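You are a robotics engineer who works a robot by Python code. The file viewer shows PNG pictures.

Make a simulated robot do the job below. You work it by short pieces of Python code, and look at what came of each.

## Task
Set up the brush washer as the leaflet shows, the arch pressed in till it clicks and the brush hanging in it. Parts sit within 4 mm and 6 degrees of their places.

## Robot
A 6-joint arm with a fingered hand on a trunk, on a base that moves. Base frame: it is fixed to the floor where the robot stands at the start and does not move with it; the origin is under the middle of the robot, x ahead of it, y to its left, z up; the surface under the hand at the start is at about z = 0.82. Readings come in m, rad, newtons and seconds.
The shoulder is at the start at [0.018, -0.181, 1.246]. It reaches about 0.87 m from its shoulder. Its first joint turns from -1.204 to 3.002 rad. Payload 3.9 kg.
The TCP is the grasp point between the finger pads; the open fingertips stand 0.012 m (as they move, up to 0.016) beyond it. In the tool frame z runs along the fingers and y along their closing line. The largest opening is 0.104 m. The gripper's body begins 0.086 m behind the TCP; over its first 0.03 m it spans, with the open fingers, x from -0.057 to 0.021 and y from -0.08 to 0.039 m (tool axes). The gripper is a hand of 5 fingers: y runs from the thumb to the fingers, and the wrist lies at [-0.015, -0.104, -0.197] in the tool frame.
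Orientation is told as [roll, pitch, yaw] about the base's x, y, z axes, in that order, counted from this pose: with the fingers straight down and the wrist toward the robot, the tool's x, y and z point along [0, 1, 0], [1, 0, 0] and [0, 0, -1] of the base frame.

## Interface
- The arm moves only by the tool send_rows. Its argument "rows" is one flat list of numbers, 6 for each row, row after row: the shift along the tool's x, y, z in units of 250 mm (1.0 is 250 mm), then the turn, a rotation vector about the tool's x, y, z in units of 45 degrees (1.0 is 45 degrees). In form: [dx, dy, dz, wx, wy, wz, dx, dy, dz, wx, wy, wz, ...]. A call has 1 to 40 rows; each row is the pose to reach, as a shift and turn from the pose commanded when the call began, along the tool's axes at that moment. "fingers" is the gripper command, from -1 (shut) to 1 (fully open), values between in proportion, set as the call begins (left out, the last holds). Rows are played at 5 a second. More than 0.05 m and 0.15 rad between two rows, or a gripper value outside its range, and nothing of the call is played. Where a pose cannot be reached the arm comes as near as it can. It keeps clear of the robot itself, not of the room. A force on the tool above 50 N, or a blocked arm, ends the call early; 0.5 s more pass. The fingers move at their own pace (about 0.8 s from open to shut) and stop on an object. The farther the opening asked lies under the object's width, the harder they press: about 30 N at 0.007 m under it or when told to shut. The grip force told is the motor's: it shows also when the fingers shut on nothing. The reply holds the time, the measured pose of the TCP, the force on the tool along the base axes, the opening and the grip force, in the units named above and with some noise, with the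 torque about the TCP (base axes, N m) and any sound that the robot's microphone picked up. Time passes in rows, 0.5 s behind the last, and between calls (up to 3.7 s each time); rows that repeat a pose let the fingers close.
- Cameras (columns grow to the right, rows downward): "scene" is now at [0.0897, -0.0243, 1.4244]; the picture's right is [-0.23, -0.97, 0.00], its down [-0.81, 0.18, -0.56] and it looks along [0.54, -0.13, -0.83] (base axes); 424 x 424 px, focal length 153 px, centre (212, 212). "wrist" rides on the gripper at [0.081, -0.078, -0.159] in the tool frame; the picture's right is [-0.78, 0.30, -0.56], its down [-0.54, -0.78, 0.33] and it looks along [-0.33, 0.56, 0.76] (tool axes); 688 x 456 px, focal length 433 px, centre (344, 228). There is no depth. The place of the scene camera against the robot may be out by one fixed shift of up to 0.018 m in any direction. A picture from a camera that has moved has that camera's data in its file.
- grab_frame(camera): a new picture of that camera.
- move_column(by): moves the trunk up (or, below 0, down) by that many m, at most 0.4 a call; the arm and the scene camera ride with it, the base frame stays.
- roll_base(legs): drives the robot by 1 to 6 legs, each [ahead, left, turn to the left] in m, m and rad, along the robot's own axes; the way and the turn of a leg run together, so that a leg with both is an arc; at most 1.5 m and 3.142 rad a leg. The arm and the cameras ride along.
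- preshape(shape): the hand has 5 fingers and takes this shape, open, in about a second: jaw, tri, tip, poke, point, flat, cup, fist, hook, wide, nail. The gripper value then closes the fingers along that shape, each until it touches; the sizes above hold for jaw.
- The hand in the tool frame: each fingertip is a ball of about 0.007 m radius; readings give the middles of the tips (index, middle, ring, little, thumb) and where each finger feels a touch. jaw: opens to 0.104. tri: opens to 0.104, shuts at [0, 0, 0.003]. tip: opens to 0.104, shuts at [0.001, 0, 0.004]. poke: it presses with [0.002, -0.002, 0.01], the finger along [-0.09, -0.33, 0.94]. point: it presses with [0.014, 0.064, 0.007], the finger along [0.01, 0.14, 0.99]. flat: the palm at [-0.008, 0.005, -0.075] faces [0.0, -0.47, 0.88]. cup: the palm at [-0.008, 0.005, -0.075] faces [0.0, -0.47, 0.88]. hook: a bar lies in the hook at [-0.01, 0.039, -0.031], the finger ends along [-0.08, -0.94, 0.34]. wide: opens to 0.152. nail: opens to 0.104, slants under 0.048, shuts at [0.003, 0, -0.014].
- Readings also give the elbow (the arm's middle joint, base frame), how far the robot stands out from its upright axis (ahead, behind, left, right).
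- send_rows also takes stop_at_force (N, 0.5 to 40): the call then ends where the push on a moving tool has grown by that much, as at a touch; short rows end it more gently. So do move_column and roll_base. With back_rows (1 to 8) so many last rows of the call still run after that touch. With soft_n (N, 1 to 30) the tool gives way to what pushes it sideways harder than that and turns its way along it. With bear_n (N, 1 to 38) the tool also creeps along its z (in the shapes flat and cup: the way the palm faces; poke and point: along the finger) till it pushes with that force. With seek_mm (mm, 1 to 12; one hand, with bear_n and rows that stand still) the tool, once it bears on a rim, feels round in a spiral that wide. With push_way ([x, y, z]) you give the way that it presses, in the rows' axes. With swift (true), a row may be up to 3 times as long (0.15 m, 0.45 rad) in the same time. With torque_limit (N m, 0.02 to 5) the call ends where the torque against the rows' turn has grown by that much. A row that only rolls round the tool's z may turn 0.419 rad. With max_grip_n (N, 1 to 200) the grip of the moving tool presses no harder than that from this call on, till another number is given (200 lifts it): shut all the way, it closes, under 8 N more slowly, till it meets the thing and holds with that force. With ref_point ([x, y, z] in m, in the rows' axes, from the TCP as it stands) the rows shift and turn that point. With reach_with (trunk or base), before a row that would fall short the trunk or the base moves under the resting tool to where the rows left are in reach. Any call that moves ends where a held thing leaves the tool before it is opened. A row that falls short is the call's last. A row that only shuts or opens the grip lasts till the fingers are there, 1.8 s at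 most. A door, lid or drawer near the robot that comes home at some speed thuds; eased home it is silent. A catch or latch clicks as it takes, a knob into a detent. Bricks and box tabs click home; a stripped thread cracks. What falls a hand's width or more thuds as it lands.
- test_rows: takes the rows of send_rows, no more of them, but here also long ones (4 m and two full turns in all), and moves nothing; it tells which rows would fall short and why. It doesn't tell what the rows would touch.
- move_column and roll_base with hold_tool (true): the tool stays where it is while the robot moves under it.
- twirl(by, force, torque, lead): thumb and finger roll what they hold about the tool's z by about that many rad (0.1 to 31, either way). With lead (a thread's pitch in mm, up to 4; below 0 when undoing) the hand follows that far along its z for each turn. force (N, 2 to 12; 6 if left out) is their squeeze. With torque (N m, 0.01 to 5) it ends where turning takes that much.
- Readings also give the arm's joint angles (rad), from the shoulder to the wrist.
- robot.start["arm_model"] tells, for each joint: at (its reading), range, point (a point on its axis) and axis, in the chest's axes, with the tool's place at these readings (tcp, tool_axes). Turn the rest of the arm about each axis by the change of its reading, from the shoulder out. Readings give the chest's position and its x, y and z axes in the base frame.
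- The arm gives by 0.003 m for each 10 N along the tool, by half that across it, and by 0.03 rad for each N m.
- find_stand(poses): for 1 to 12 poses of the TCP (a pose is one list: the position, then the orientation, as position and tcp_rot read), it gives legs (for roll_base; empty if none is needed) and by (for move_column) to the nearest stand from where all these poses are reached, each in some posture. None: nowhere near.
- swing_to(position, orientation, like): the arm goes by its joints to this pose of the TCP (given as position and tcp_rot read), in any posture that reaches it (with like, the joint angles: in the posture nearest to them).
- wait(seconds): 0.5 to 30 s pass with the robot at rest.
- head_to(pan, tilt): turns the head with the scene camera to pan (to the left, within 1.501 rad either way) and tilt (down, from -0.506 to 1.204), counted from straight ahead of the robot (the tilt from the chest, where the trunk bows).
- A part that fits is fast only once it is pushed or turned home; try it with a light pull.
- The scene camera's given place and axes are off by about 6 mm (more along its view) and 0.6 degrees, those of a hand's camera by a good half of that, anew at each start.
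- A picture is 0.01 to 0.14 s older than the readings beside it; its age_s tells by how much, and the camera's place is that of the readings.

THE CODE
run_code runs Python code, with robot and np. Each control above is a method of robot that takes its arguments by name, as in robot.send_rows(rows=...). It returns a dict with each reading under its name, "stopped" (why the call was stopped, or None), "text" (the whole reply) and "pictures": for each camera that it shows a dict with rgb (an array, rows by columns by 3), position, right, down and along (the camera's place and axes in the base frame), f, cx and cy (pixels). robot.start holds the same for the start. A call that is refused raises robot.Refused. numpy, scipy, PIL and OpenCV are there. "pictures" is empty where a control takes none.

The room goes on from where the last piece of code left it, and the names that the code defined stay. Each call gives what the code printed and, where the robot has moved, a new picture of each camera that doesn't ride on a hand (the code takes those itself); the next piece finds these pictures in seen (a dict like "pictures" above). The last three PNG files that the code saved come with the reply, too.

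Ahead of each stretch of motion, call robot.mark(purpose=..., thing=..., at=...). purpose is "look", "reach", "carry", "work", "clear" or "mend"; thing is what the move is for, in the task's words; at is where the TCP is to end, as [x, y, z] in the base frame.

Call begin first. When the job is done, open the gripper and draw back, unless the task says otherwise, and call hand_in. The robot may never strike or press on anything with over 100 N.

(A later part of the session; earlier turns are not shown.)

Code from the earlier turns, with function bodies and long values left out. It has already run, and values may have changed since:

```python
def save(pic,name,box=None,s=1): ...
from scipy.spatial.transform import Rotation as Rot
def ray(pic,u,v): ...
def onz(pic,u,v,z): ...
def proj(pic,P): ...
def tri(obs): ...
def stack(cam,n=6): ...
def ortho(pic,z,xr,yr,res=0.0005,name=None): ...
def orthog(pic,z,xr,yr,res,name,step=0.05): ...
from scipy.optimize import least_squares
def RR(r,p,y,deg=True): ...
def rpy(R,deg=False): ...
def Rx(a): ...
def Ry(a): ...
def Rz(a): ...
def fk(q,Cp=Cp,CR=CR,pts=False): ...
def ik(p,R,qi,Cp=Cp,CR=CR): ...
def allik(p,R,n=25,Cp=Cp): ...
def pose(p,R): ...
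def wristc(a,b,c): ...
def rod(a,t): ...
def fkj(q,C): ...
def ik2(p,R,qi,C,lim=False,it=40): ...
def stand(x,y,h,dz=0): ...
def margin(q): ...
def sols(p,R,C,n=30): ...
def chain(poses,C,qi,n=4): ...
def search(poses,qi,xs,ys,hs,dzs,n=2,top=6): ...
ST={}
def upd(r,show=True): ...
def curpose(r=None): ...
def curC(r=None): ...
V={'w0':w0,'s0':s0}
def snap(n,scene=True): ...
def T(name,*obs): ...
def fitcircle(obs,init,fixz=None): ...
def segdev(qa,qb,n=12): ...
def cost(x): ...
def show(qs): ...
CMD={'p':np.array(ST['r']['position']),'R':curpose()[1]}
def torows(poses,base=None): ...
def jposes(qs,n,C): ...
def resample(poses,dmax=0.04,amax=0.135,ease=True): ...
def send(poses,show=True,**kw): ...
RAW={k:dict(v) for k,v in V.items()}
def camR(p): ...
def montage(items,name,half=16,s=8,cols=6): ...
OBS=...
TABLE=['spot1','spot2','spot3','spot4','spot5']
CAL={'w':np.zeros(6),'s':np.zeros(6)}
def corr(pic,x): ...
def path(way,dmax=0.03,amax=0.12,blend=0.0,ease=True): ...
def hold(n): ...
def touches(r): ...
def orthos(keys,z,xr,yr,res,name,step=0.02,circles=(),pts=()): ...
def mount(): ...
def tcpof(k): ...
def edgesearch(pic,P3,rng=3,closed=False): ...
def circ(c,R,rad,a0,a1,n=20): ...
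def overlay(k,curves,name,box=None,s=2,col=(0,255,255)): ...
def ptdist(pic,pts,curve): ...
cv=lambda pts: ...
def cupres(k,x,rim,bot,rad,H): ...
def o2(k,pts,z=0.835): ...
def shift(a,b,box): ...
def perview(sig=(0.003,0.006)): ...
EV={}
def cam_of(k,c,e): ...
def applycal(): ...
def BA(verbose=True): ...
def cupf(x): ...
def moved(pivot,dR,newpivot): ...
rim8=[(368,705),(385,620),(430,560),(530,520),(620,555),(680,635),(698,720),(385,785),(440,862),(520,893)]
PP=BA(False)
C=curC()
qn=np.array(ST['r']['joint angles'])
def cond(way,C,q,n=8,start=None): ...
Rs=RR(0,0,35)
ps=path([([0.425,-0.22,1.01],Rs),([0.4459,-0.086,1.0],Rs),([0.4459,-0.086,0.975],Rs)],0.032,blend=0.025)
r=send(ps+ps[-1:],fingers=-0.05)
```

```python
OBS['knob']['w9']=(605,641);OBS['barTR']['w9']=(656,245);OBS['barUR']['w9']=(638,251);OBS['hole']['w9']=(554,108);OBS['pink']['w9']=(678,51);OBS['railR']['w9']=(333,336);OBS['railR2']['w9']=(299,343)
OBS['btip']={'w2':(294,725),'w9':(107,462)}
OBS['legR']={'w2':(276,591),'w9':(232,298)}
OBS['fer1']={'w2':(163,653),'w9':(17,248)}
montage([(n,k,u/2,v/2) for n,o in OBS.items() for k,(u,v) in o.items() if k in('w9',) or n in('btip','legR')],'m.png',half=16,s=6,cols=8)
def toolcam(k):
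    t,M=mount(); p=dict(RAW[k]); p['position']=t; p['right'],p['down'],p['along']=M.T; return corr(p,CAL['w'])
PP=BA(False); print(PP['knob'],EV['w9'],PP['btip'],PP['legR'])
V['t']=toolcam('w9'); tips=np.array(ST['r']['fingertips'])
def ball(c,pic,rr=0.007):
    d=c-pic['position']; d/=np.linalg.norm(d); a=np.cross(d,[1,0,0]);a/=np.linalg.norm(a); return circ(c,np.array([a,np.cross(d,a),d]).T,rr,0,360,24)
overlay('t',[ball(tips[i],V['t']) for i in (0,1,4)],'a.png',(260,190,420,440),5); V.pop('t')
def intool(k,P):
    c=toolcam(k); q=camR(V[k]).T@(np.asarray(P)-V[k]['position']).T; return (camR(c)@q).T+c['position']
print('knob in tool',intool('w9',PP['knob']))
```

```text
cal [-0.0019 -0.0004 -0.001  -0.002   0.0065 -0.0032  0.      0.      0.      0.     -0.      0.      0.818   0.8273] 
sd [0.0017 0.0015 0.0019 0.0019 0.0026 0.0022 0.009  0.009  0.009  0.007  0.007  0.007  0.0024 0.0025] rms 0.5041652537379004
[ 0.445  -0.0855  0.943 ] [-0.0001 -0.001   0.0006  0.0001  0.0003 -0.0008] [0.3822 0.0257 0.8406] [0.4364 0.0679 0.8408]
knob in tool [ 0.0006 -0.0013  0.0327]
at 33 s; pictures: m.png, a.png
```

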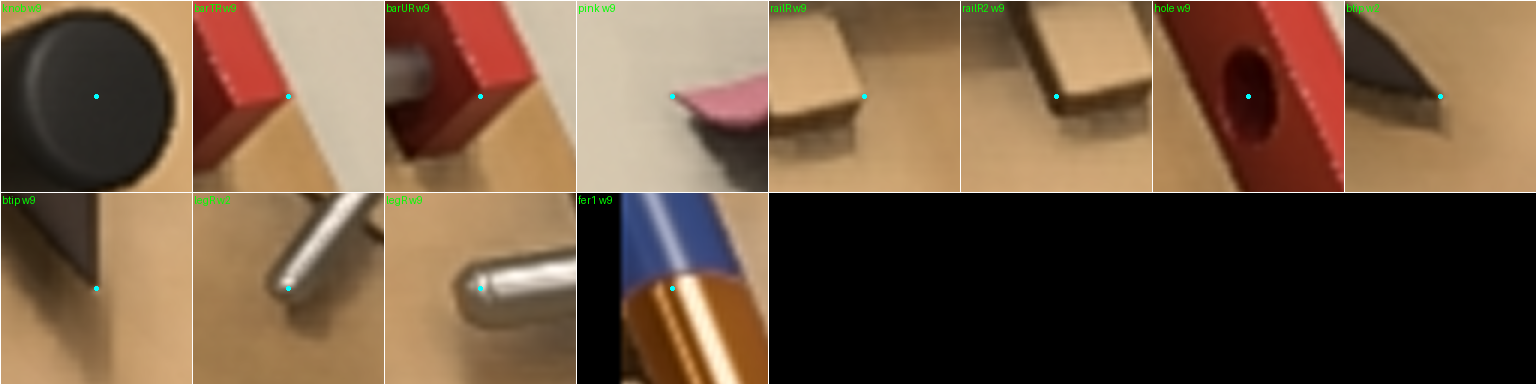

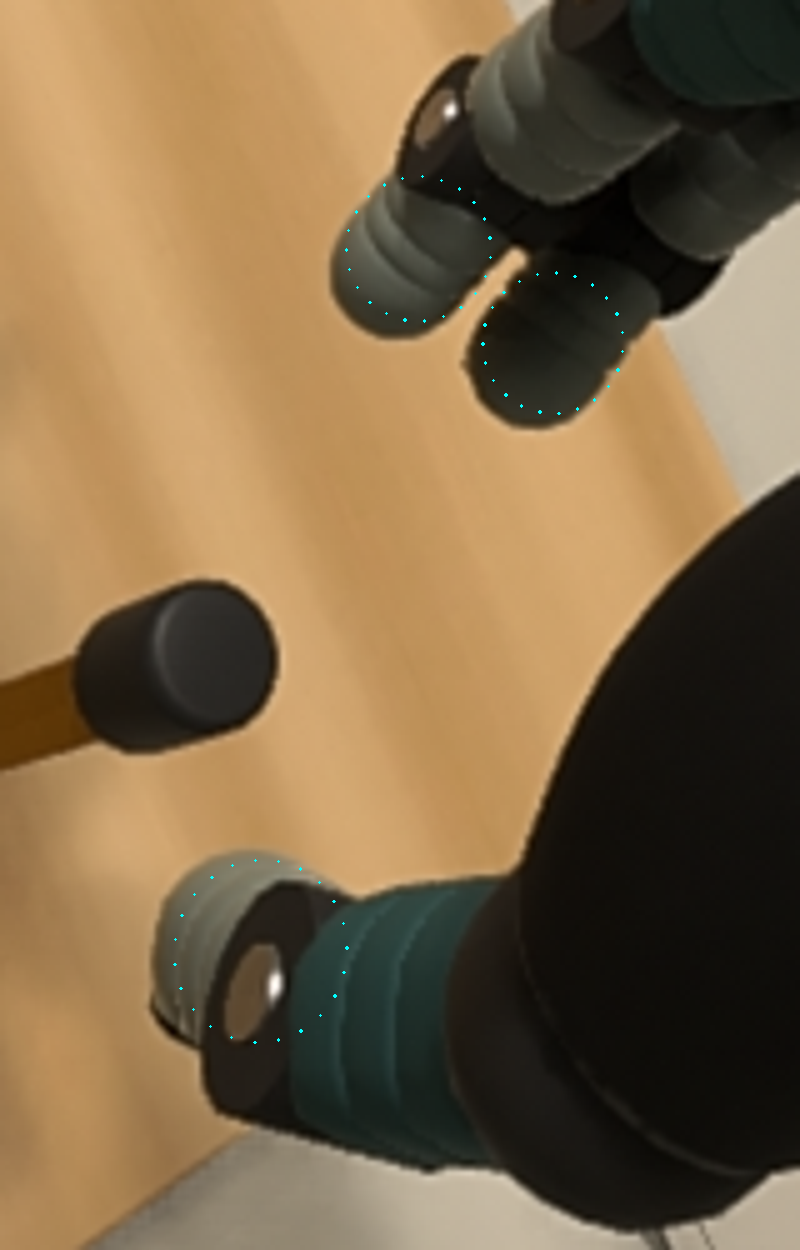

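```python
OBS['legR']={'w2':(275,592),'w9':(229,300)}; OBS.pop('fer1'); OBS['railR']['w9']=(333,337);OBS['railR2']['w9']=(302,343);OBS['knob']['w9']=(606,641.5);OBS['barUR']['w9']=(639,251)
p=CMD['p']+CMD['R']@[0.0005,-0.0008,0.0372]
r=send(path([(p,Rs)],0.015)); 
r=send(hold(4),fingers=-1,max_grip_n=14); touches(r)
snap('10'); applycal(); save(V['w10'],'w10.png',s=2)
```

```text
{'t': 34.6, 'stopped': None, 'position': [0.4438, -0.0852, 0.9383], 'tcp_rot': [0.001, 0.003, 0.609], 'wrist_force': [0.2, -0.4, 0.2], 'ft_torque': [0.01, 0.0, 0.0], 'grip_width': 0.0493, 'grasp_force': 0.1, 'joint angles': [0.063, 0.67, 0.0, 1.864, 0.96, -1.272, -0.419], 'robot x, y, heading': [-0.0036, 0.2548, 0.001]}
{'t': 37.3, 'stopped': None, 'position': [0.4435, -0.0847, 0.938], 'tcp_rot': [0.004, 0.003, 0.607], 'wrist_force': [-0.4, -0.2, -0.4], 'ft_torque': [0.0, -0.03, -0.01], 'grip_width': 0.0081, 'grasp_force': 13.7, 'joint angles': [0.061, 0.67, 0.0, 1.866, 0.956, -1.271, -0.417], 'robot x, y, heading': [-0.0036, 0.2548, 0.001]}
    mean force: [-0.04, -0.03, 0.06]
    fingertips: [[0.0081, 0.0085, 0.0043], [-0.0099, 0.0094, 0.0027], [-0.0253, -0.0066, -0.0637], [-0.0368, -0.0067, -0.0681], [0.0016, -0.0129, 0.0032]]
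    touch: [[0.0061, 0.006, 0.0041], [-0.0062, 0.0065, 0.0039], -, -, [-0.0001, -0.0071, 0.0032]]
    elbow: [0.0561, -0.1309, 1.0905]
    joints allow a turn about the tool's z of: [2.618, -1.047]
at 37 s; pictures: scene, w10.png
```

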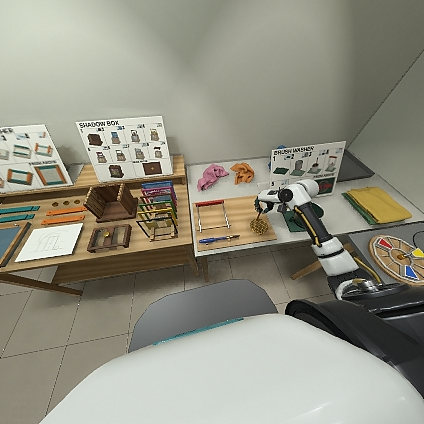

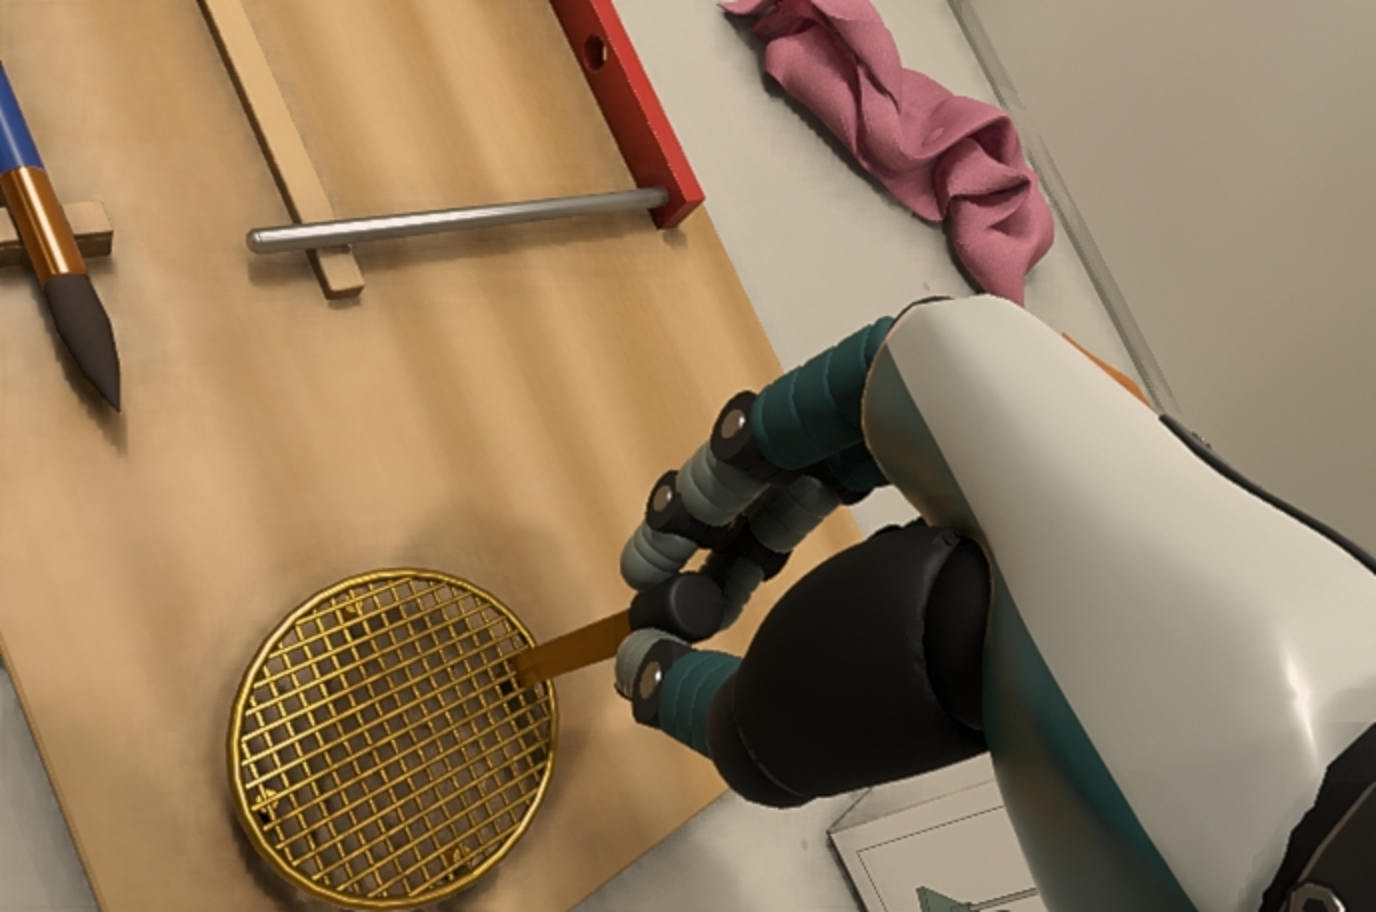

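```python
pS0=CMD['p'].copy(); kn=PP['knob'][:2]
cupc=np.array([0.4013,-0.3405]); ang=np.radians(-8.4)
knt=cupc+0.036*np.array([np.cos(ang),np.sin(ang)])
Rs2=RR(0,0,35-4.6); t2=np.r_[knt+(pS0[:2]-kn),1.046]
ps=path([(pS0+[0,0,0.07],Rs),([0.44,-0.16,1.06],Rs),(np.r_[t2[:2],1.06],Rs2),(t2,Rs2)],0.024,blend=0.025); print(len(ps))
tt=robot.test_rows(rows=torows(ps+[(t2-[0,0,0.105],Rs2)]))['text']; print(tt)
if tt.startswith('every'):
    robot.mark(purpose='carry',thing='sieve',at=[float(t2[0]),float(t2[1]),0.944])
    r=send(ps+ps[-1:]); touches(r); snap('11'); applycal(); save(V['w11'],'w11.png',s=2)
```

```text
16
every row is in reach
fingertips at the last pose, as now bent (base frame): [[0.44, -0.334, 0.937], [0.449, -0.35, 0.938], [0.443, -0.371, 1.004], [0.449, -0.381, 1.009], [0.426, -0.352, 0.938]]
{'t': 41.2, 'stopped': None, 'position': [0.4381, -0.3456, 1.0453], 'tcp_rot': [0.0, 0.004, 0.532], 'wrist_force': [0.4, -0.3, 0.3], 'ft_torque': [0.0, 0.0, -0.02], 'grip_width': 0.008, 'grasp_force': 14.1, 'joint angles': [0.41, 1.119, 0.0, 1.189, 1.494, -1.374, -0.876], 'robot x, y, heading': [-0.0036, 0.2548, 0.001]}
    fingertips: [[0.0074, 0.0091, 0.0042], [-0.0099, 0.0094, 0.0027], [-0.0244, -0.0036, -0.0649], [-0.0376, -0.0048, -0.0705], [0.0002, -0.0118, 0.0024]]
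    touch: [[0.0052, 0.0057, 0.0039], [-0.0069, 0.0063, 0.0048], -, -, [-0.0002, -0.0078, 0.0016]]
    elbow: [0.0941, -0.2279, 1.2261]
    joints allow a turn about the tool's z of: [0.698, -0.349]
at 41 s; pictures: scene, w11.png
```

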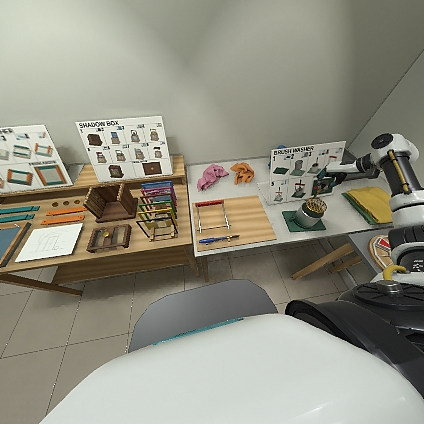

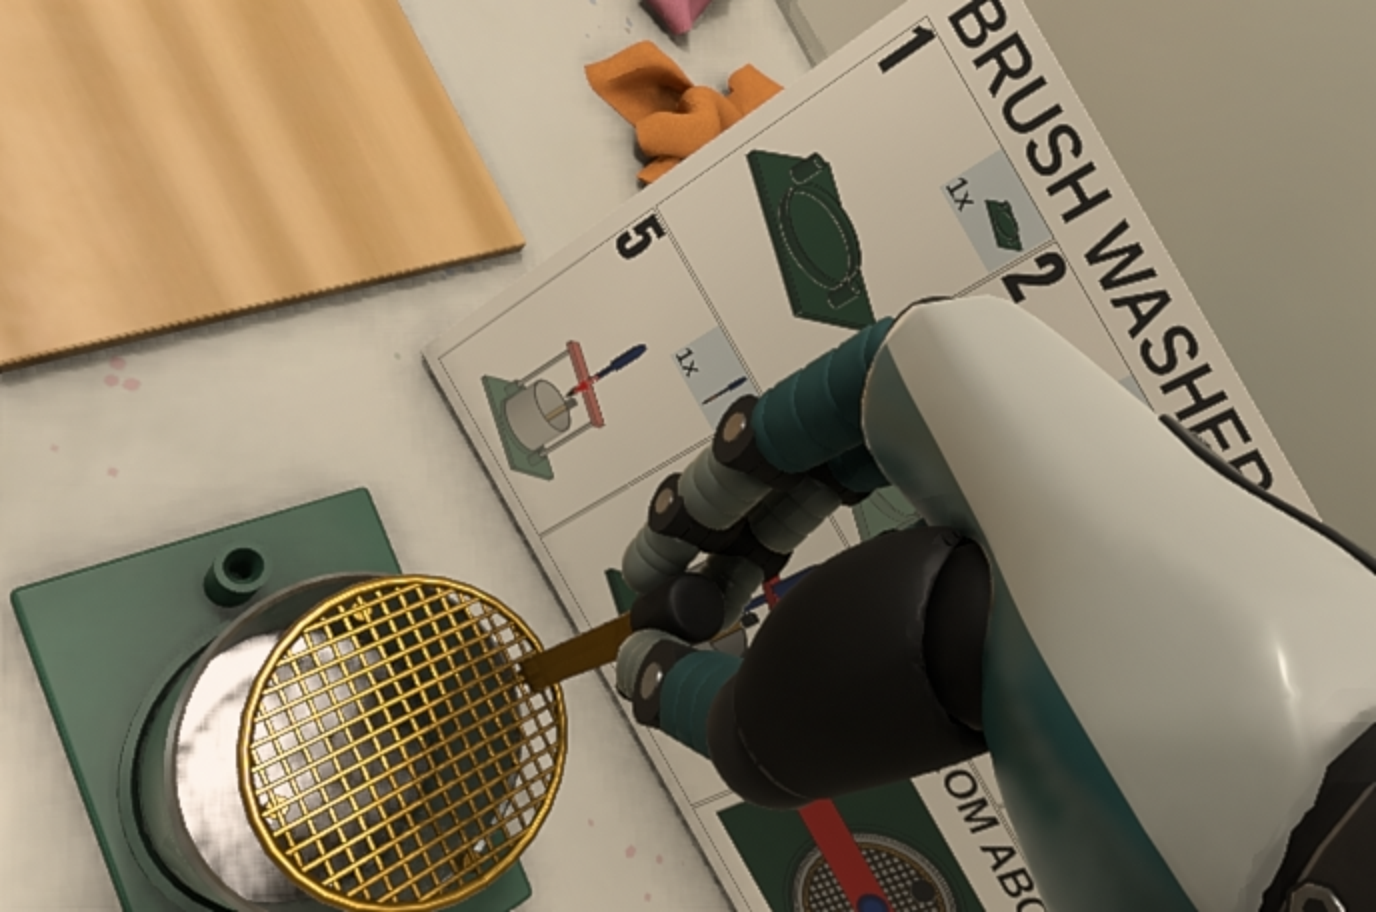

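```python
OBS['matFR']['w11']=(525,243);OBS['sockL']['w11']=(242,566);OBS['spot3']['w11']=(398,356);OBS['spot4']['w11']=(113,472);OBS['spot5']['w11']=(55,448);OBS['spot6']['w11']=(131,384);OBS['orange']['w11']=(584,68)
OBS['barTR']['w10']=(705,198);OBS['barUR']['w10']=(686,203);OBS['hole']['w10']=(595,53);OBS['pink']['w10']=(718,4);OBS['railR']['w10']=(365,285);OBS['railR2']['w10']=(331,292);OBS['btip']['w10']=(120,412);OBS['legR']['w10']=(251,241);OBS['spot3']['w10']=(803,845);OBS['spot1']['w10']=(927,287)
montage([(n,k,u/2,v/2) for n,o in OBS.items() for k,(u,v) in o.items() if k in('w10','w11')],'m.png',half=16,s=6,cols=8)
PP=BA(False); print(PP['knob'],PP['sockL'],EV['w10'],EV['w11'])
save(V['w10'],'a.png',(70,265,380,456),4); save(V['w11'],'b.png',(70,265,380,456),4)
```

```text
cal [-0.0022 -0.0005 -0.0011 -0.0021  0.0054 -0.0032 -0.     -0.      0.      0.     -0.     -0.      0.818   0.8273] 
sd [0.0017 0.0014 0.0018 0.0018 0.002  0.002  0.009  0.009  0.009  0.007  0.007  0.007  0.0024 0.0024] rms 0.5057440628823052
[ 0.4447 -0.0849  0.9431] [ 0.4106 -0.2681  0.863 ] [ 0.0002 -0.0005 -0.0009 -0.0002 -0.0008 -0.0012] [-0.0002 -0.0003  0.0001 -0.0002  0.0001  0.0002]
at 41 s; pictures: m.png, a.png, b.png
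```

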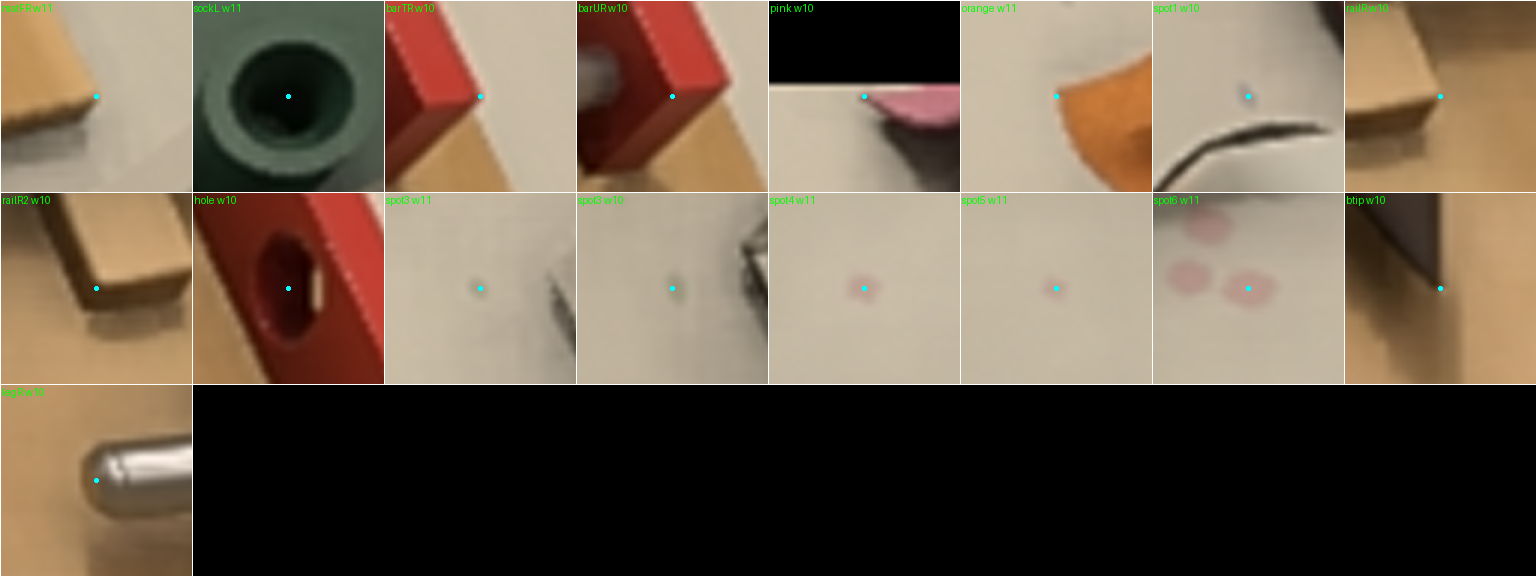

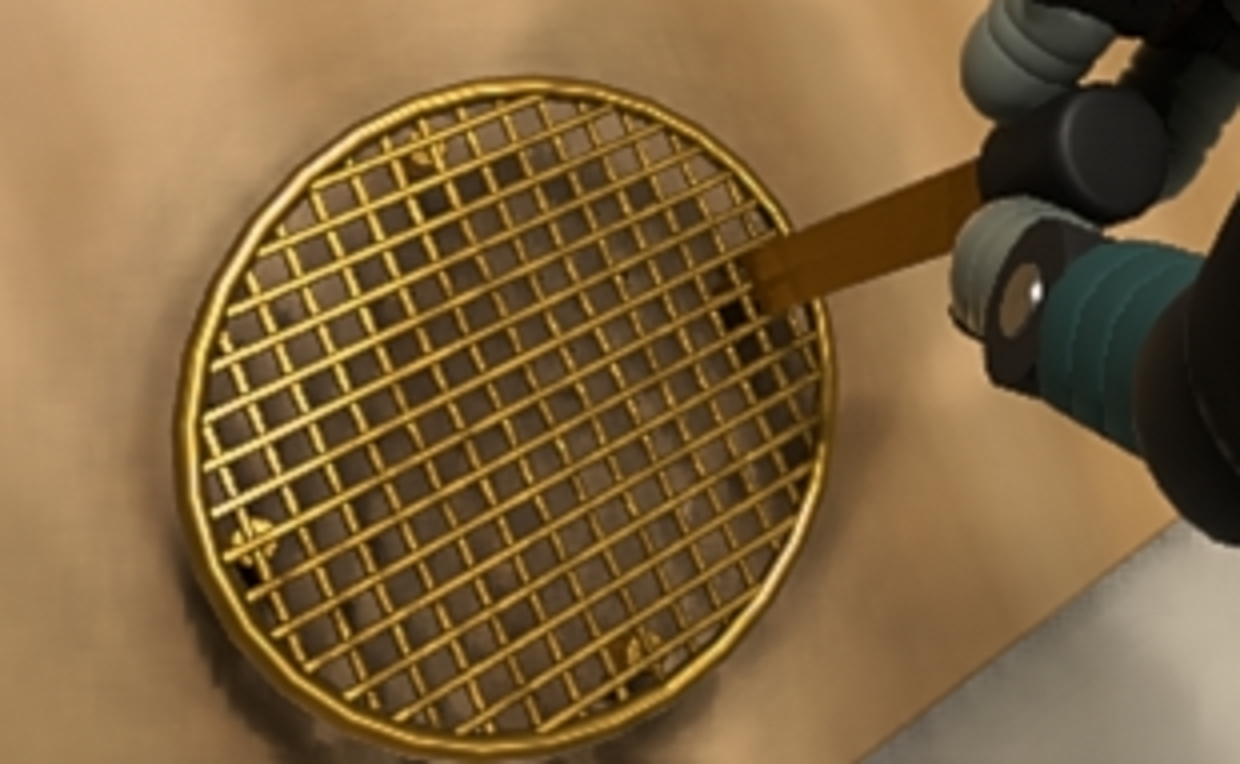

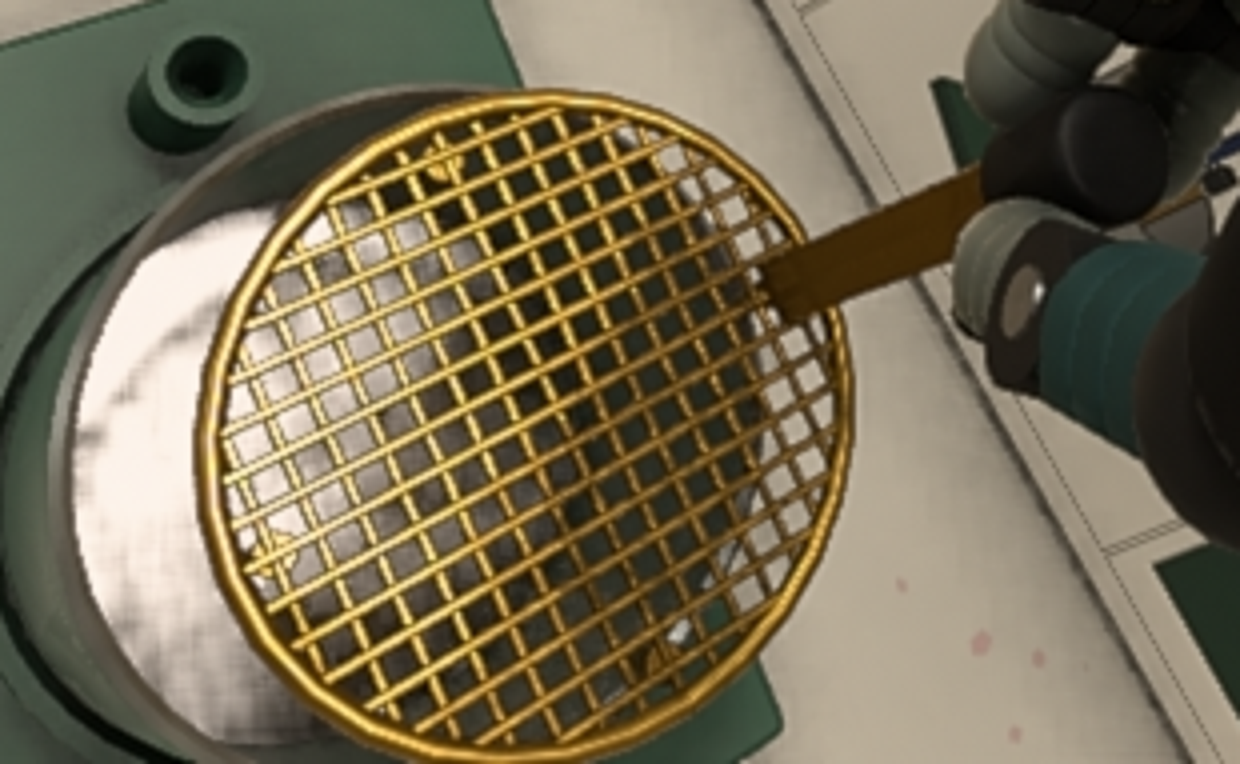

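```python
c4=lambda u,v:(70+u/4,265+v/4)
A=[(427,151),(254,543),(640,650),(770,315),(745,255),(225,557)];B=[(444,164),(272,555),(656,660),(789,325),(763,263),(246,570)]
zs=0.848
X=[onz(V['w10'],*c4(*a),zs) for a in A]+[onz(V['w10'],*c4(1115,148),PP['knob'][2])]; B.append((1113,150)); X=np.array(X)
rimS=[(2*c4(*p)[0],2*c4(*p)[1]) for p in [(174,430),(215,265),(340,135),(530,75),(700,122),(838,400),(790,585),(660,712),(500,757),(310,705),(210,590)]]
cs_,e=fitcircle([('w10',rimS)],[0.41,-0.083,zs,0.045],zs); print('sieve on mat',cs_,e,X[-1])
c0=np.r_[cs_[:2],zs]
d0=X[1]-c0; yaw0=np.degrees(np.arctan2(-d0[1],-d0[0])); d1=X[0]-X[2]; print('yaw',yaw0,np.degrees(np.arctan2(-d1[0],d1[1])))
kt=intool('w10',X[-1])
def f(x):
    R=Rot.from_rotvec(x[3:]).as_matrix(); Y=(X-c0)@R.T+x[:3]
    return np.r_[(proj(V['w11'],Y)-np.array([c4(*b) for b in B])).ravel()/0.3,(intool('w11',Y[-1])-kt)/0.0005]
s=least_squares(f,[0.40,-0.34,0.955,0,0,-0.08],x_scale=0.01); print(s.x,np.degrees(s.x[3:]),np.abs(s.fun).max())
rim11=[(2*c4(*p)[0],2*c4(*p)[1]) for p in [(48,470),(75,320),(160,205),(290,112),(420,85),(80,620),(170,740),(770,430),(725,570)]]
for z in (0.917,0.920,0.923): print(z,fitcircle([('w11',rim11)],[0.4,-0.34,z,0.0517],z),fitcircle([('w8',rim8)],[0.4,-0.34,z,0.0517],z))
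orthos(['w11','w8'],0.829,(0.31,0.49),(-0.45,-0.23),0.0003,'b.png')
```

```text
sieve on mat [ 0.4101 -0.0838  0.848   0.0451] 0.0007282396905224087 [ 0.446  -0.0846  0.9431]
yaw -3.5820573364092048 -3.4491890598386883
[ 0.4046 -0.3435  0.9562 -0.0283 -0.0216 -0.0771] [-1.6221 -1.2379 -4.4175] 2.5807753017889468
0.917 (array([ 0.4014, -0.3397,  0.9222,  0.053 ]), np.float64(0.000917345157153214)) (array([ 0.4016, -0.3401,  0.919 ,  0.0524]), np.float64(0.0010727300625914468))
0.92 (array([ 0.4006, -0.3394,  0.9208,  0.0524]), np.float64(0.0009078006498104141)) (array([ 0.4002, -0.3395,  0.92  ,  0.0517]), np.float64(0.0010593178334771455))
0.923 (array([ 0.3999, -0.3392,  0.9238,  0.0519]), np.float64(0.0008982570225598493)) (array([ 0.3989, -0.3388,  0.9231,  0.0511]), np.float64(0.0010459233326729211))
at 41 s; pictures: b.png
```

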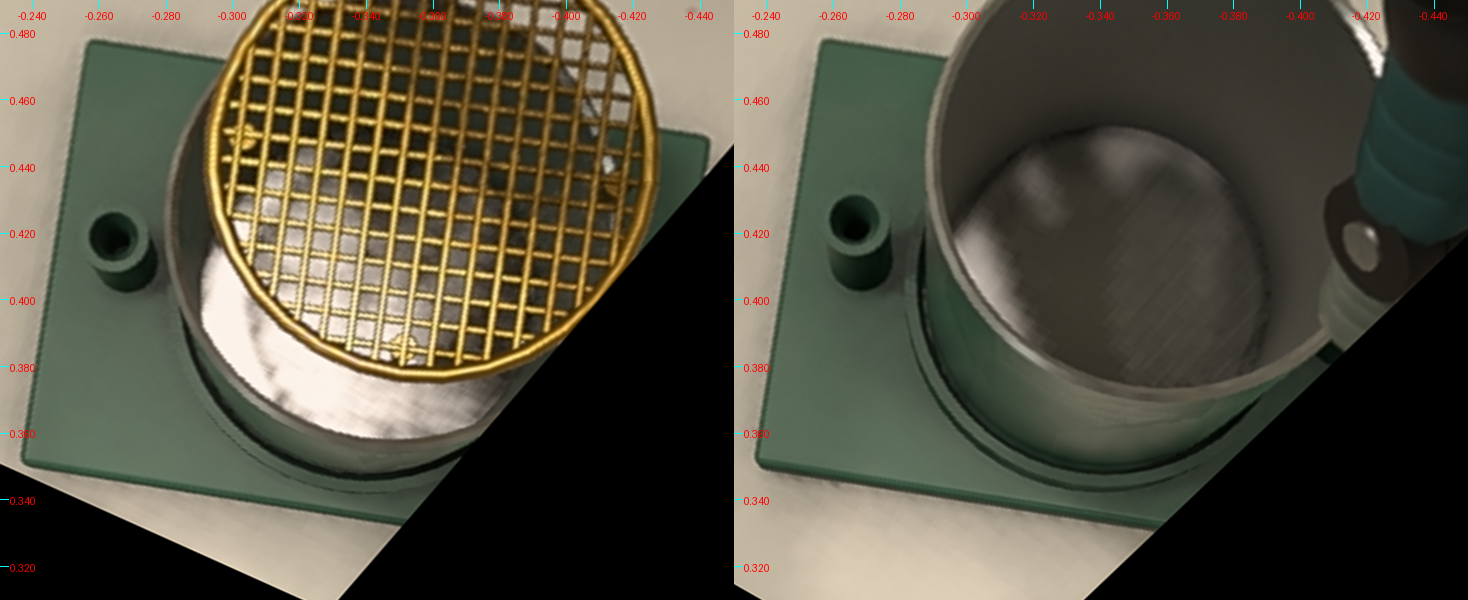

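```python
Rsv=Rot.from_rotvec(s.x[3:]).as_matrix()
dR=Rz(-8.7+3.5)@Rsv.T; piv=s.x[:3]
a=moved(piv,dR,[0.4005,-0.3394,0.948]); b=moved(piv,dR,[0.4005,-0.3394,0.846])
robot.mark(purpose='carry',thing='sieve',at=b[0].tolist())
r=send(path([a],0.004,0.02,ease=False)+[(a[0]+(b[0]-a[0])*t,b[1]) for t in np.linspace(0,1,22)[1:]],stop_at_force=2.5); touches(r)
snap('12'); applycal(); print(tcpof('w12')[0],b[0]); save(V['w12'],'w12.png',s=2)
```

```text
{'t': 43.6, 'stopped': "stopped in row 10: the force on the tool changed by as much as was asked; the commanded pose now lies on the row's line, as far along as the tool got", 'position': [0.4334, -0.3465, 1.014], 'tcp_rot': [0.035, 0.004, 0.517], 'wrist_force': [0.1, -0.7, 0.1], 'ft_torque': [-0.06, -0.01, 0.0], 'grip_width': 0.0081, 'grasp_force': 13.6, 'joint angles': [0.417, 1.072, 0.0, 1.108, 1.477, -1.367, -0.922], 'robot x, y, heading': [-0.0036, 0.2548, 0.001]}
t: 43.6
position: [0.4334, -0.3465, 1.014]
tcp_rot: [0.035, 0.004, 0.517]
wrist_force: [0.1, -0.7, 0.1]
ft_torque: [-0.06, -0.01, 0.0]
grip_width: 0.0081
grasp_force: 13.6
shape: tri
fingertips: [[0.0074, 0.0091, 0.0042], [-0.0099, 0.0094, 0.0027], [-0.0244, -0.0036, -0.0649], [-0.0376, -0.0048, -0.0705], [-0.0004, -0.0122, 0.002]]
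touch: [[0.0054, 0.0051, 0.0035], [-0.0069, 0.0061, 0.0033], -, -, [-0.0006, -0.007, 0.0024]]
joint angles: [0.417, 1.072, 0.0, 1.108, 1.477, -1.367, -0.922]
elbow: [0.1, -0.2168, 1.2153]
joints allow a turn about the tool's z of: [3.142, -0.349]
trunk travel left (down, up): [-0.448, 0.009]
robot x, y, heading: [-0.0036, 0.2548, 0.001]
stands out: [0.486, 0.284, 0.284, 0.725]
chest position: [-0.0298, 0.2465, 1.3455]
chest axes: [[1.0, 0.0028, -0.0009], [-0.0028, 1.0, 0.0048], [0.001, -0.0048, 1.0]]
head pan, tilt: [-0.229, 0.944]
stopped in row 10: the force on the tool changed by as much as was asked; the commanded pose now lies on the row's line, as far along as the tool got
    fingertips: [[0.0074, 0.0091, 0.0042], [-0.0099, 0.0094, 0.0027], [-0.0244, -0.0036, -0.0649], [-0.0376, -0.0048, -0.0705], [-0.0004, -0.0122, 0.002]]
    touch: [[0.0054, 0.0051, 0.0035], [-0.0069, 0.0061, 0.0033], -, -, [-0.0006, -0.007, 0.0024]]
    elbow: [0.1, -0.2168, 1.2153]
    joints allow a turn about the tool's z of: [3.142, -0.349]
    stopped in row 10: the force on the tool changed by as much as was asked; the commanded pose now lies on the row's line, as far along as the tool got
[ 0.4342 -0.3472  1.0149] [ 0.4345 -0.3452  0.935 ]
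at 44 s; pictures: scene, w12.png
```

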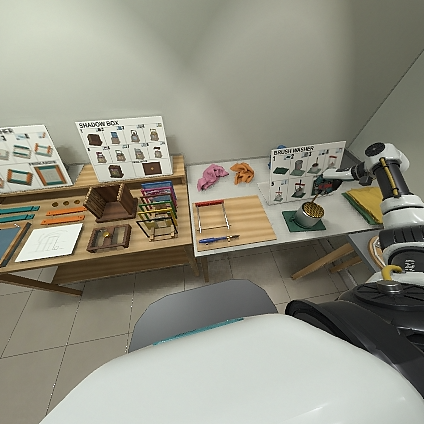

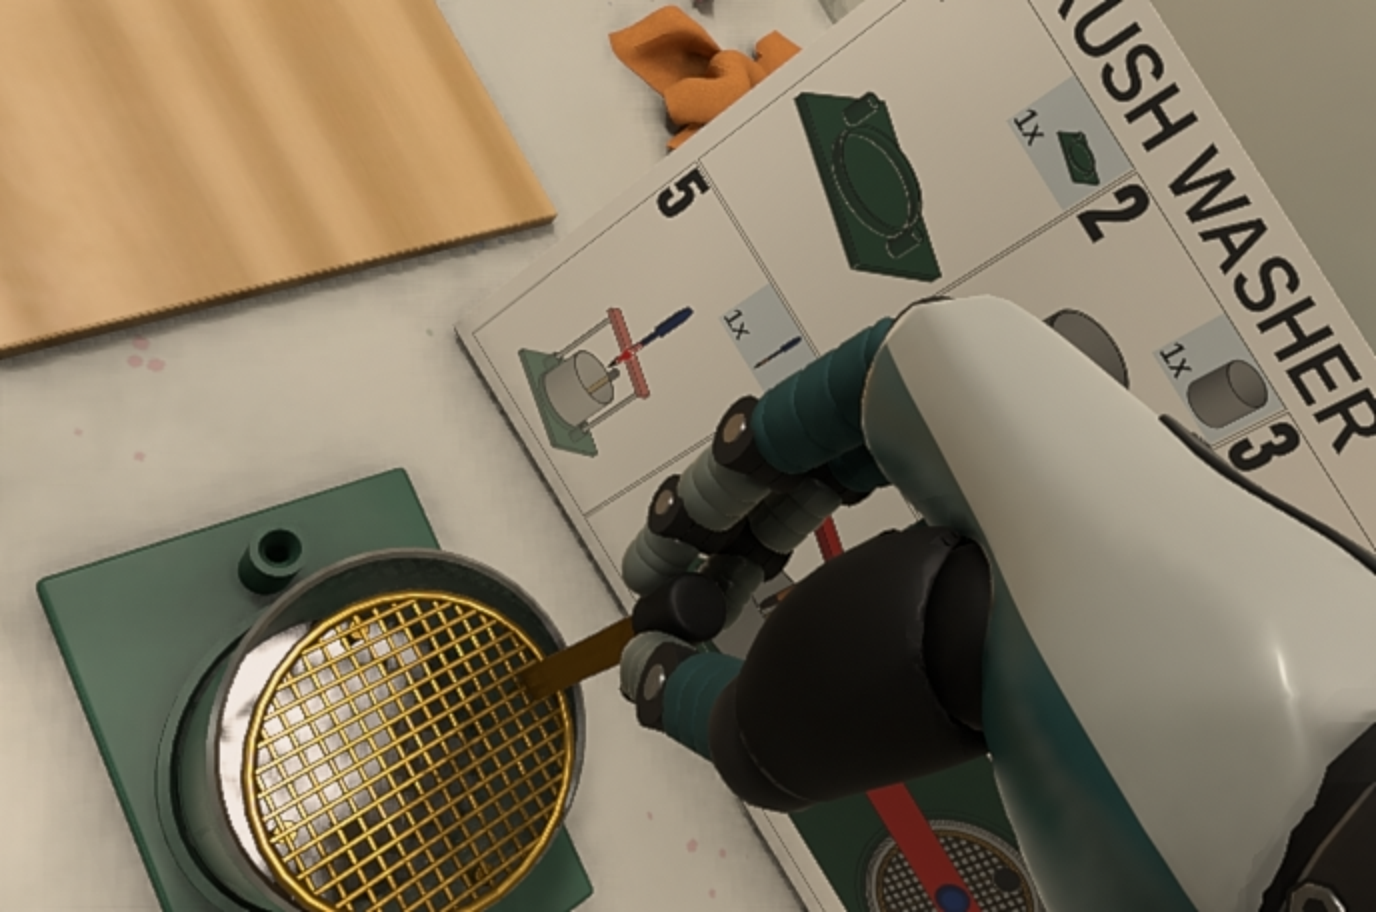

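```python
OBS['matFR']['w12']=(556,214);OBS['sockL']['w12']=(279,548);OBS['spot3']['w12']=(430,332);OBS['spot4']['w12']=(139,456);OBS['spot5']['w12']=(78,432);OBS['spot6']['w12']=(156,364);OBS['orange']['w12']=(609,33)
OBS['spot7']={'w11':(630,851),'w12':(692,846)};OBS['spot8']={'w11':(591,823),'w12':(650,816)};TABLE+=['spot7','spot8']
OBS['sockL']['w11']=(243.5,566)
montage([(n,k,u/2,v/2) for n,o in OBS.items() for k,(u,v) in o.items() if k in('w12',) or n in('spot7','spot8')],'m.png',half=16,s=6,cols=8)
PP=BA(False); print(PP['sockL'],EV['w12'],EV['w11'])
save(V['w12'],'b.png',(70,265,380,456),4); save(V['s12'],'a.png',(280,180,340,240),16)
```

```text
cal [-0.0021 -0.0007 -0.0008 -0.002   0.005  -0.0034  0.     -0.     -0.      0.     -0.      0.      0.8175  0.8269] 
sd [0.0016 0.0014 0.0018 0.0018 0.002  0.0019 0.009  0.009  0.009  0.007  0.007  0.007  0.0023 0.0024] rms 0.5070843129293601
[ 0.4111 -0.2682  0.8623] [-0.0001  0.0008 -0.0007 -0.0005 -0.0009 -0.0001] [-0.0004 -0.0005  0.0002 -0.0001  0.0006  0.0003]
at 44 s; pictures: m.png, b.png, a.png
```

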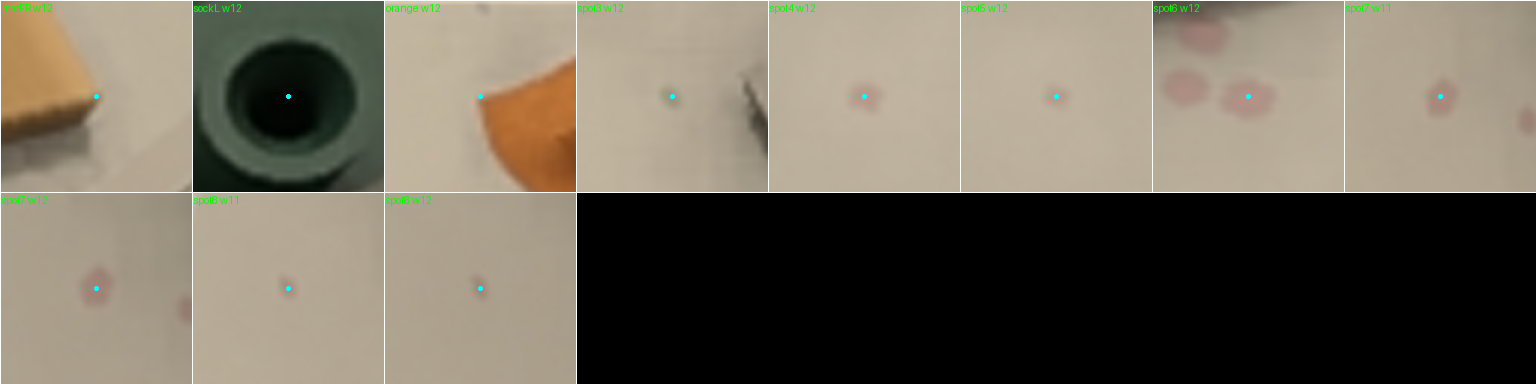

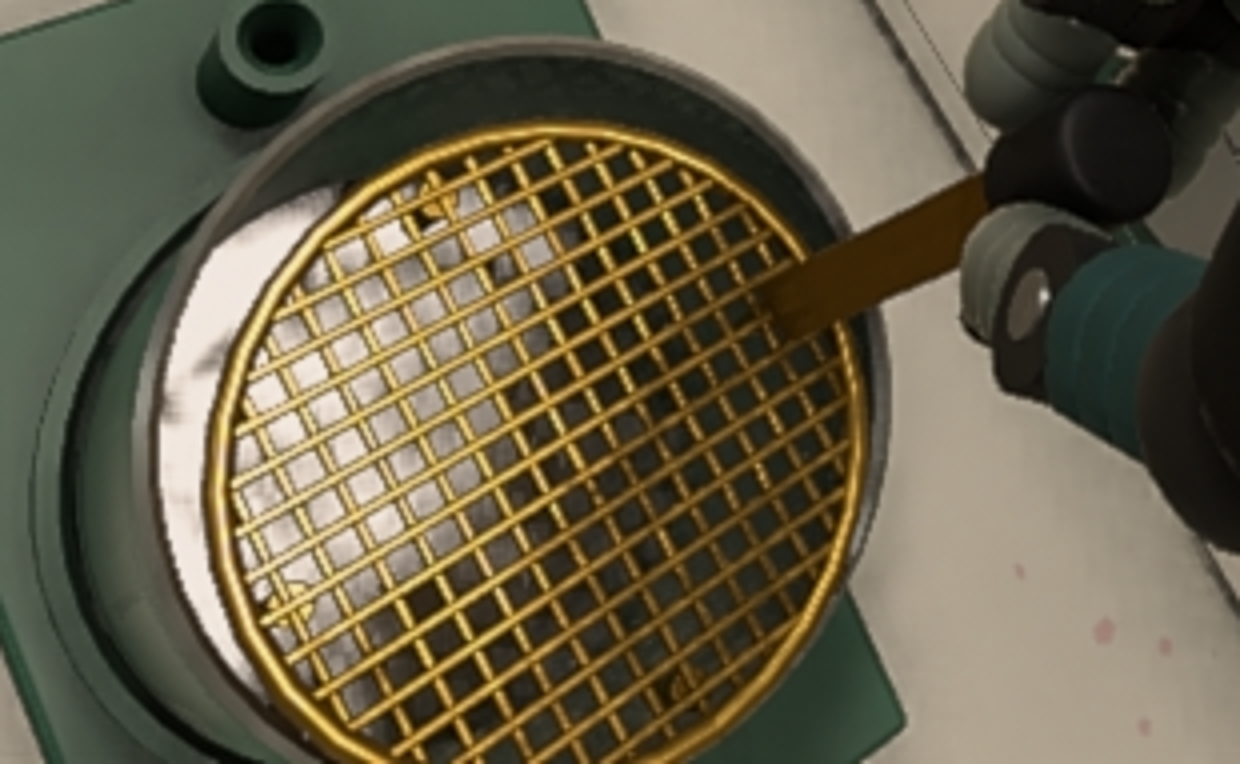

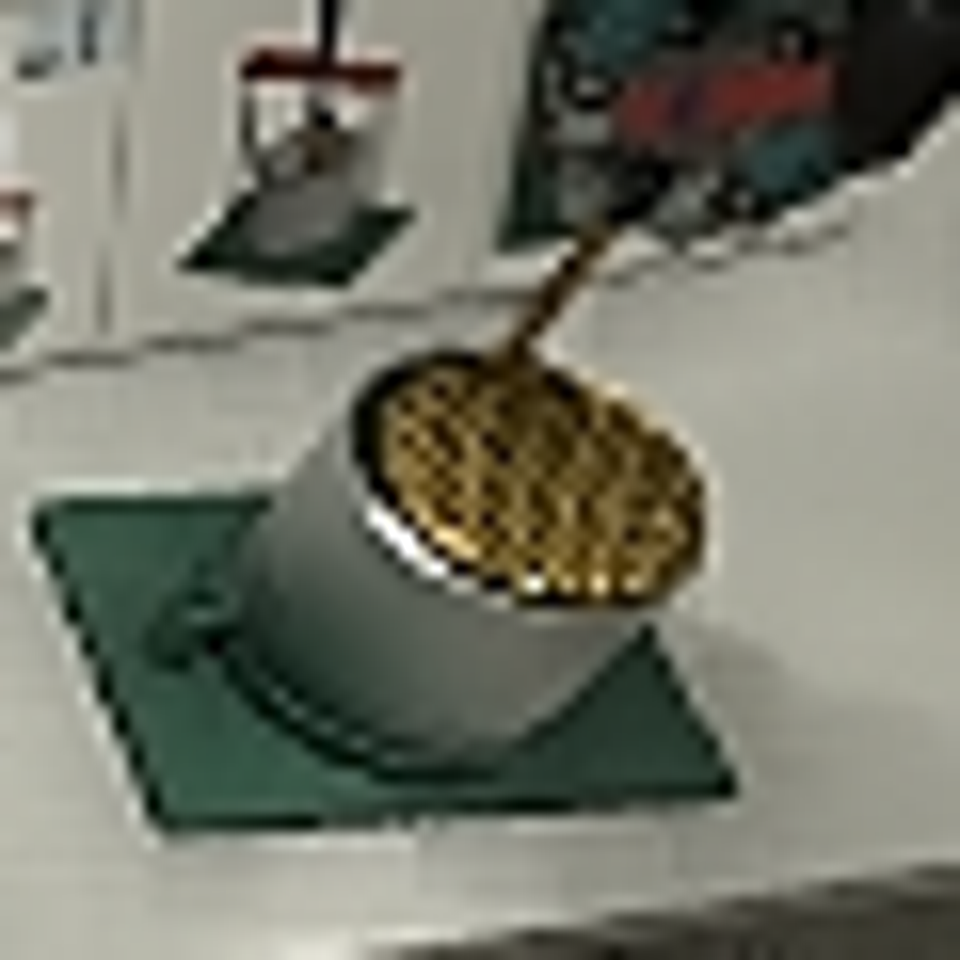

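```python
X=np.array([onz(V['w10'],*c4(*a),zs) for a in A]+[onz(V['w10'],*c4(1115,148),PP['knob'][2])])
cs_,e=fitcircle([('w10',rimS)],[0.41,-0.083,zs,0.045],zs); c0=np.r_[cs_[:2],zs]; kt=intool('w10',X[-1])
def sievepose(k,B,init):
    def f(x):
        R=Rot.from_rotvec(x[3:]).as_matrix(); Y=(X-c0)@R.T+x[:3]
        return np.r_[(proj(V[k],Y)-np.array([c4(*b) for b in B])).ravel()/0.3,(intool(k,Y[-1])-kt)/0.0005]
    s=least_squares(f,init,x_scale=0.01); print(s.x,np.degrees(s.x[3:]),np.abs(s.fun).max()); return s
s=sievepose('w12',[(438,201),(290,601),(686,687),(795,345),(762,285),(260,622),(1117,152)],[0.40,-0.34,0.925,0,0,-0.08])
rim12=[(2*c4(*p)[0],2*c4(*p)[1]) for p in [(134,440),(165,290),(260,155),(390,65),(540,35),(700,82),(830,210),(892,400),(855,575),(165,600),(250,725)]]
for z in (0.917,0.920,0.923): print(z,fitcircle([('w12',rim12)],[0.4,-0.34,z,0.0517],z))
Rsv=Rot.from_rotvec(s.x[3:]).as_matrix()
overlay('w12',[circ(s.x[:3],Rsv,0.045,0,360,60)],'b.png',(70,265,380,456),4)
```

```text
[ 0.3981 -0.3458  0.9246 -0.0224  0.0133 -0.0481] [-1.2828  0.7598 -2.7561] 2.6507866416829984
0.917 (array([ 0.4013, -0.3408,  0.917 ,  0.0525]), np.float64(0.0012829180525831055))
0.92 (array([ 0.4004, -0.3405,  0.918 ,  0.0519]), np.float64(0.001268022407708909))
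0.923 (array([ 0.3995, -0.3402, -0.1401,  0.0513]), np.float64(0.0012531202444875725))
at 44 s; pictures: b.png
```

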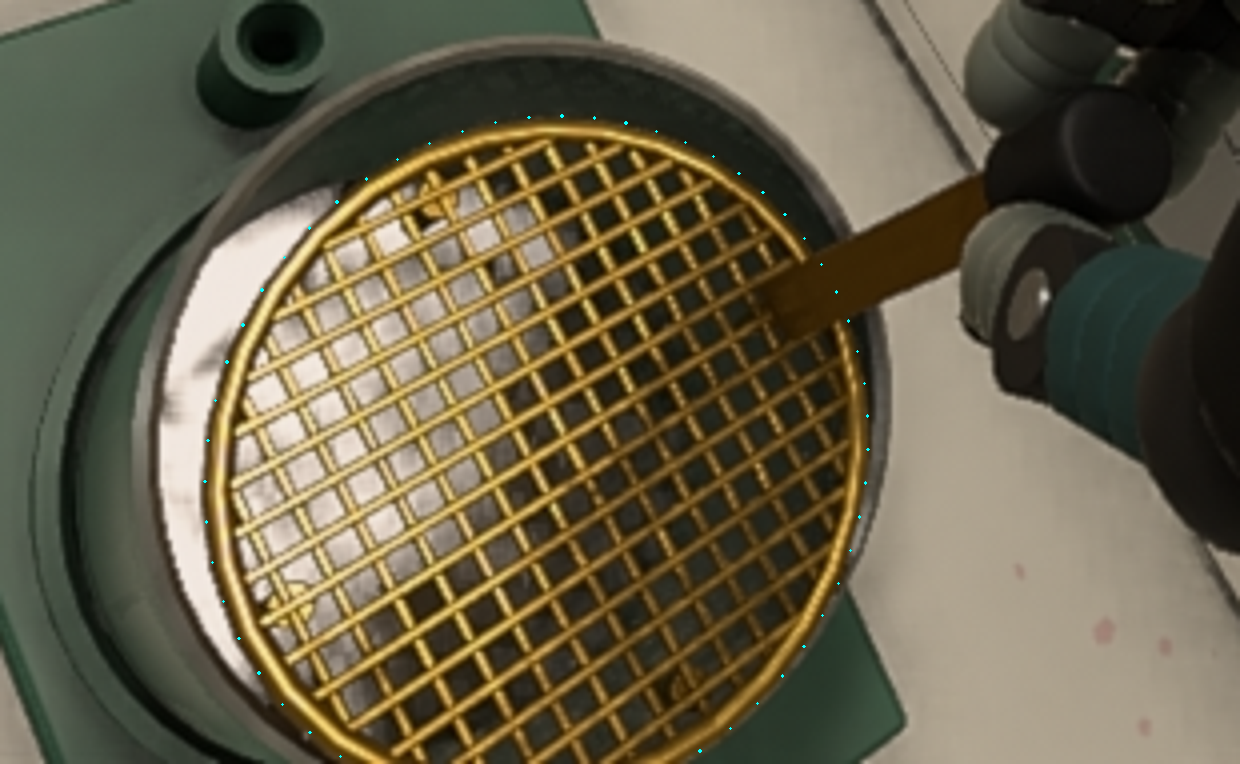

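```python
CMD['p'],CMD['R']=tcpof('w12')
dR=Rz(-8.7+3.5)@Rsv.T; piv=s.x[:3]
a=moved(piv,dR,[0.4004,-0.3403,0.9265]); b=moved(piv,dR,[0.4004,-0.3403,0.846])
robot.mark(purpose='mend',thing='sieve',at=a[0].tolist())
r=send(path([a],0.003,0.02,ease=False)+[a]); 
snap('13',False); applycal(); save(V['w13'],'b.png',(70,265,380,456),4); print(tcpof('w13')[0],a[0])
```

```text
{'t': 45.3, 'stopped': None, 'position': [0.4354, -0.3428, 1.0176], 'tcp_rot': [0.046, -0.015, 0.479], 'wrist_force': [-0.1, -1.3, -0.4], 'ft_torque': [0.0, -0.01, 0.0], 'grip_width': 0.0077, 'grasp_force': 13.9, 'joint angles': [0.374, 1.096, 0.0, 1.145, 1.52, -1.321, -0.871], 'robot x, y, heading': [-0.0036, 0.2548, 0.001]}
[ 0.435  -0.3428  1.0182] [ 0.4351 -0.3452  1.0172]
at 45 s; pictures: scene, b.png
```

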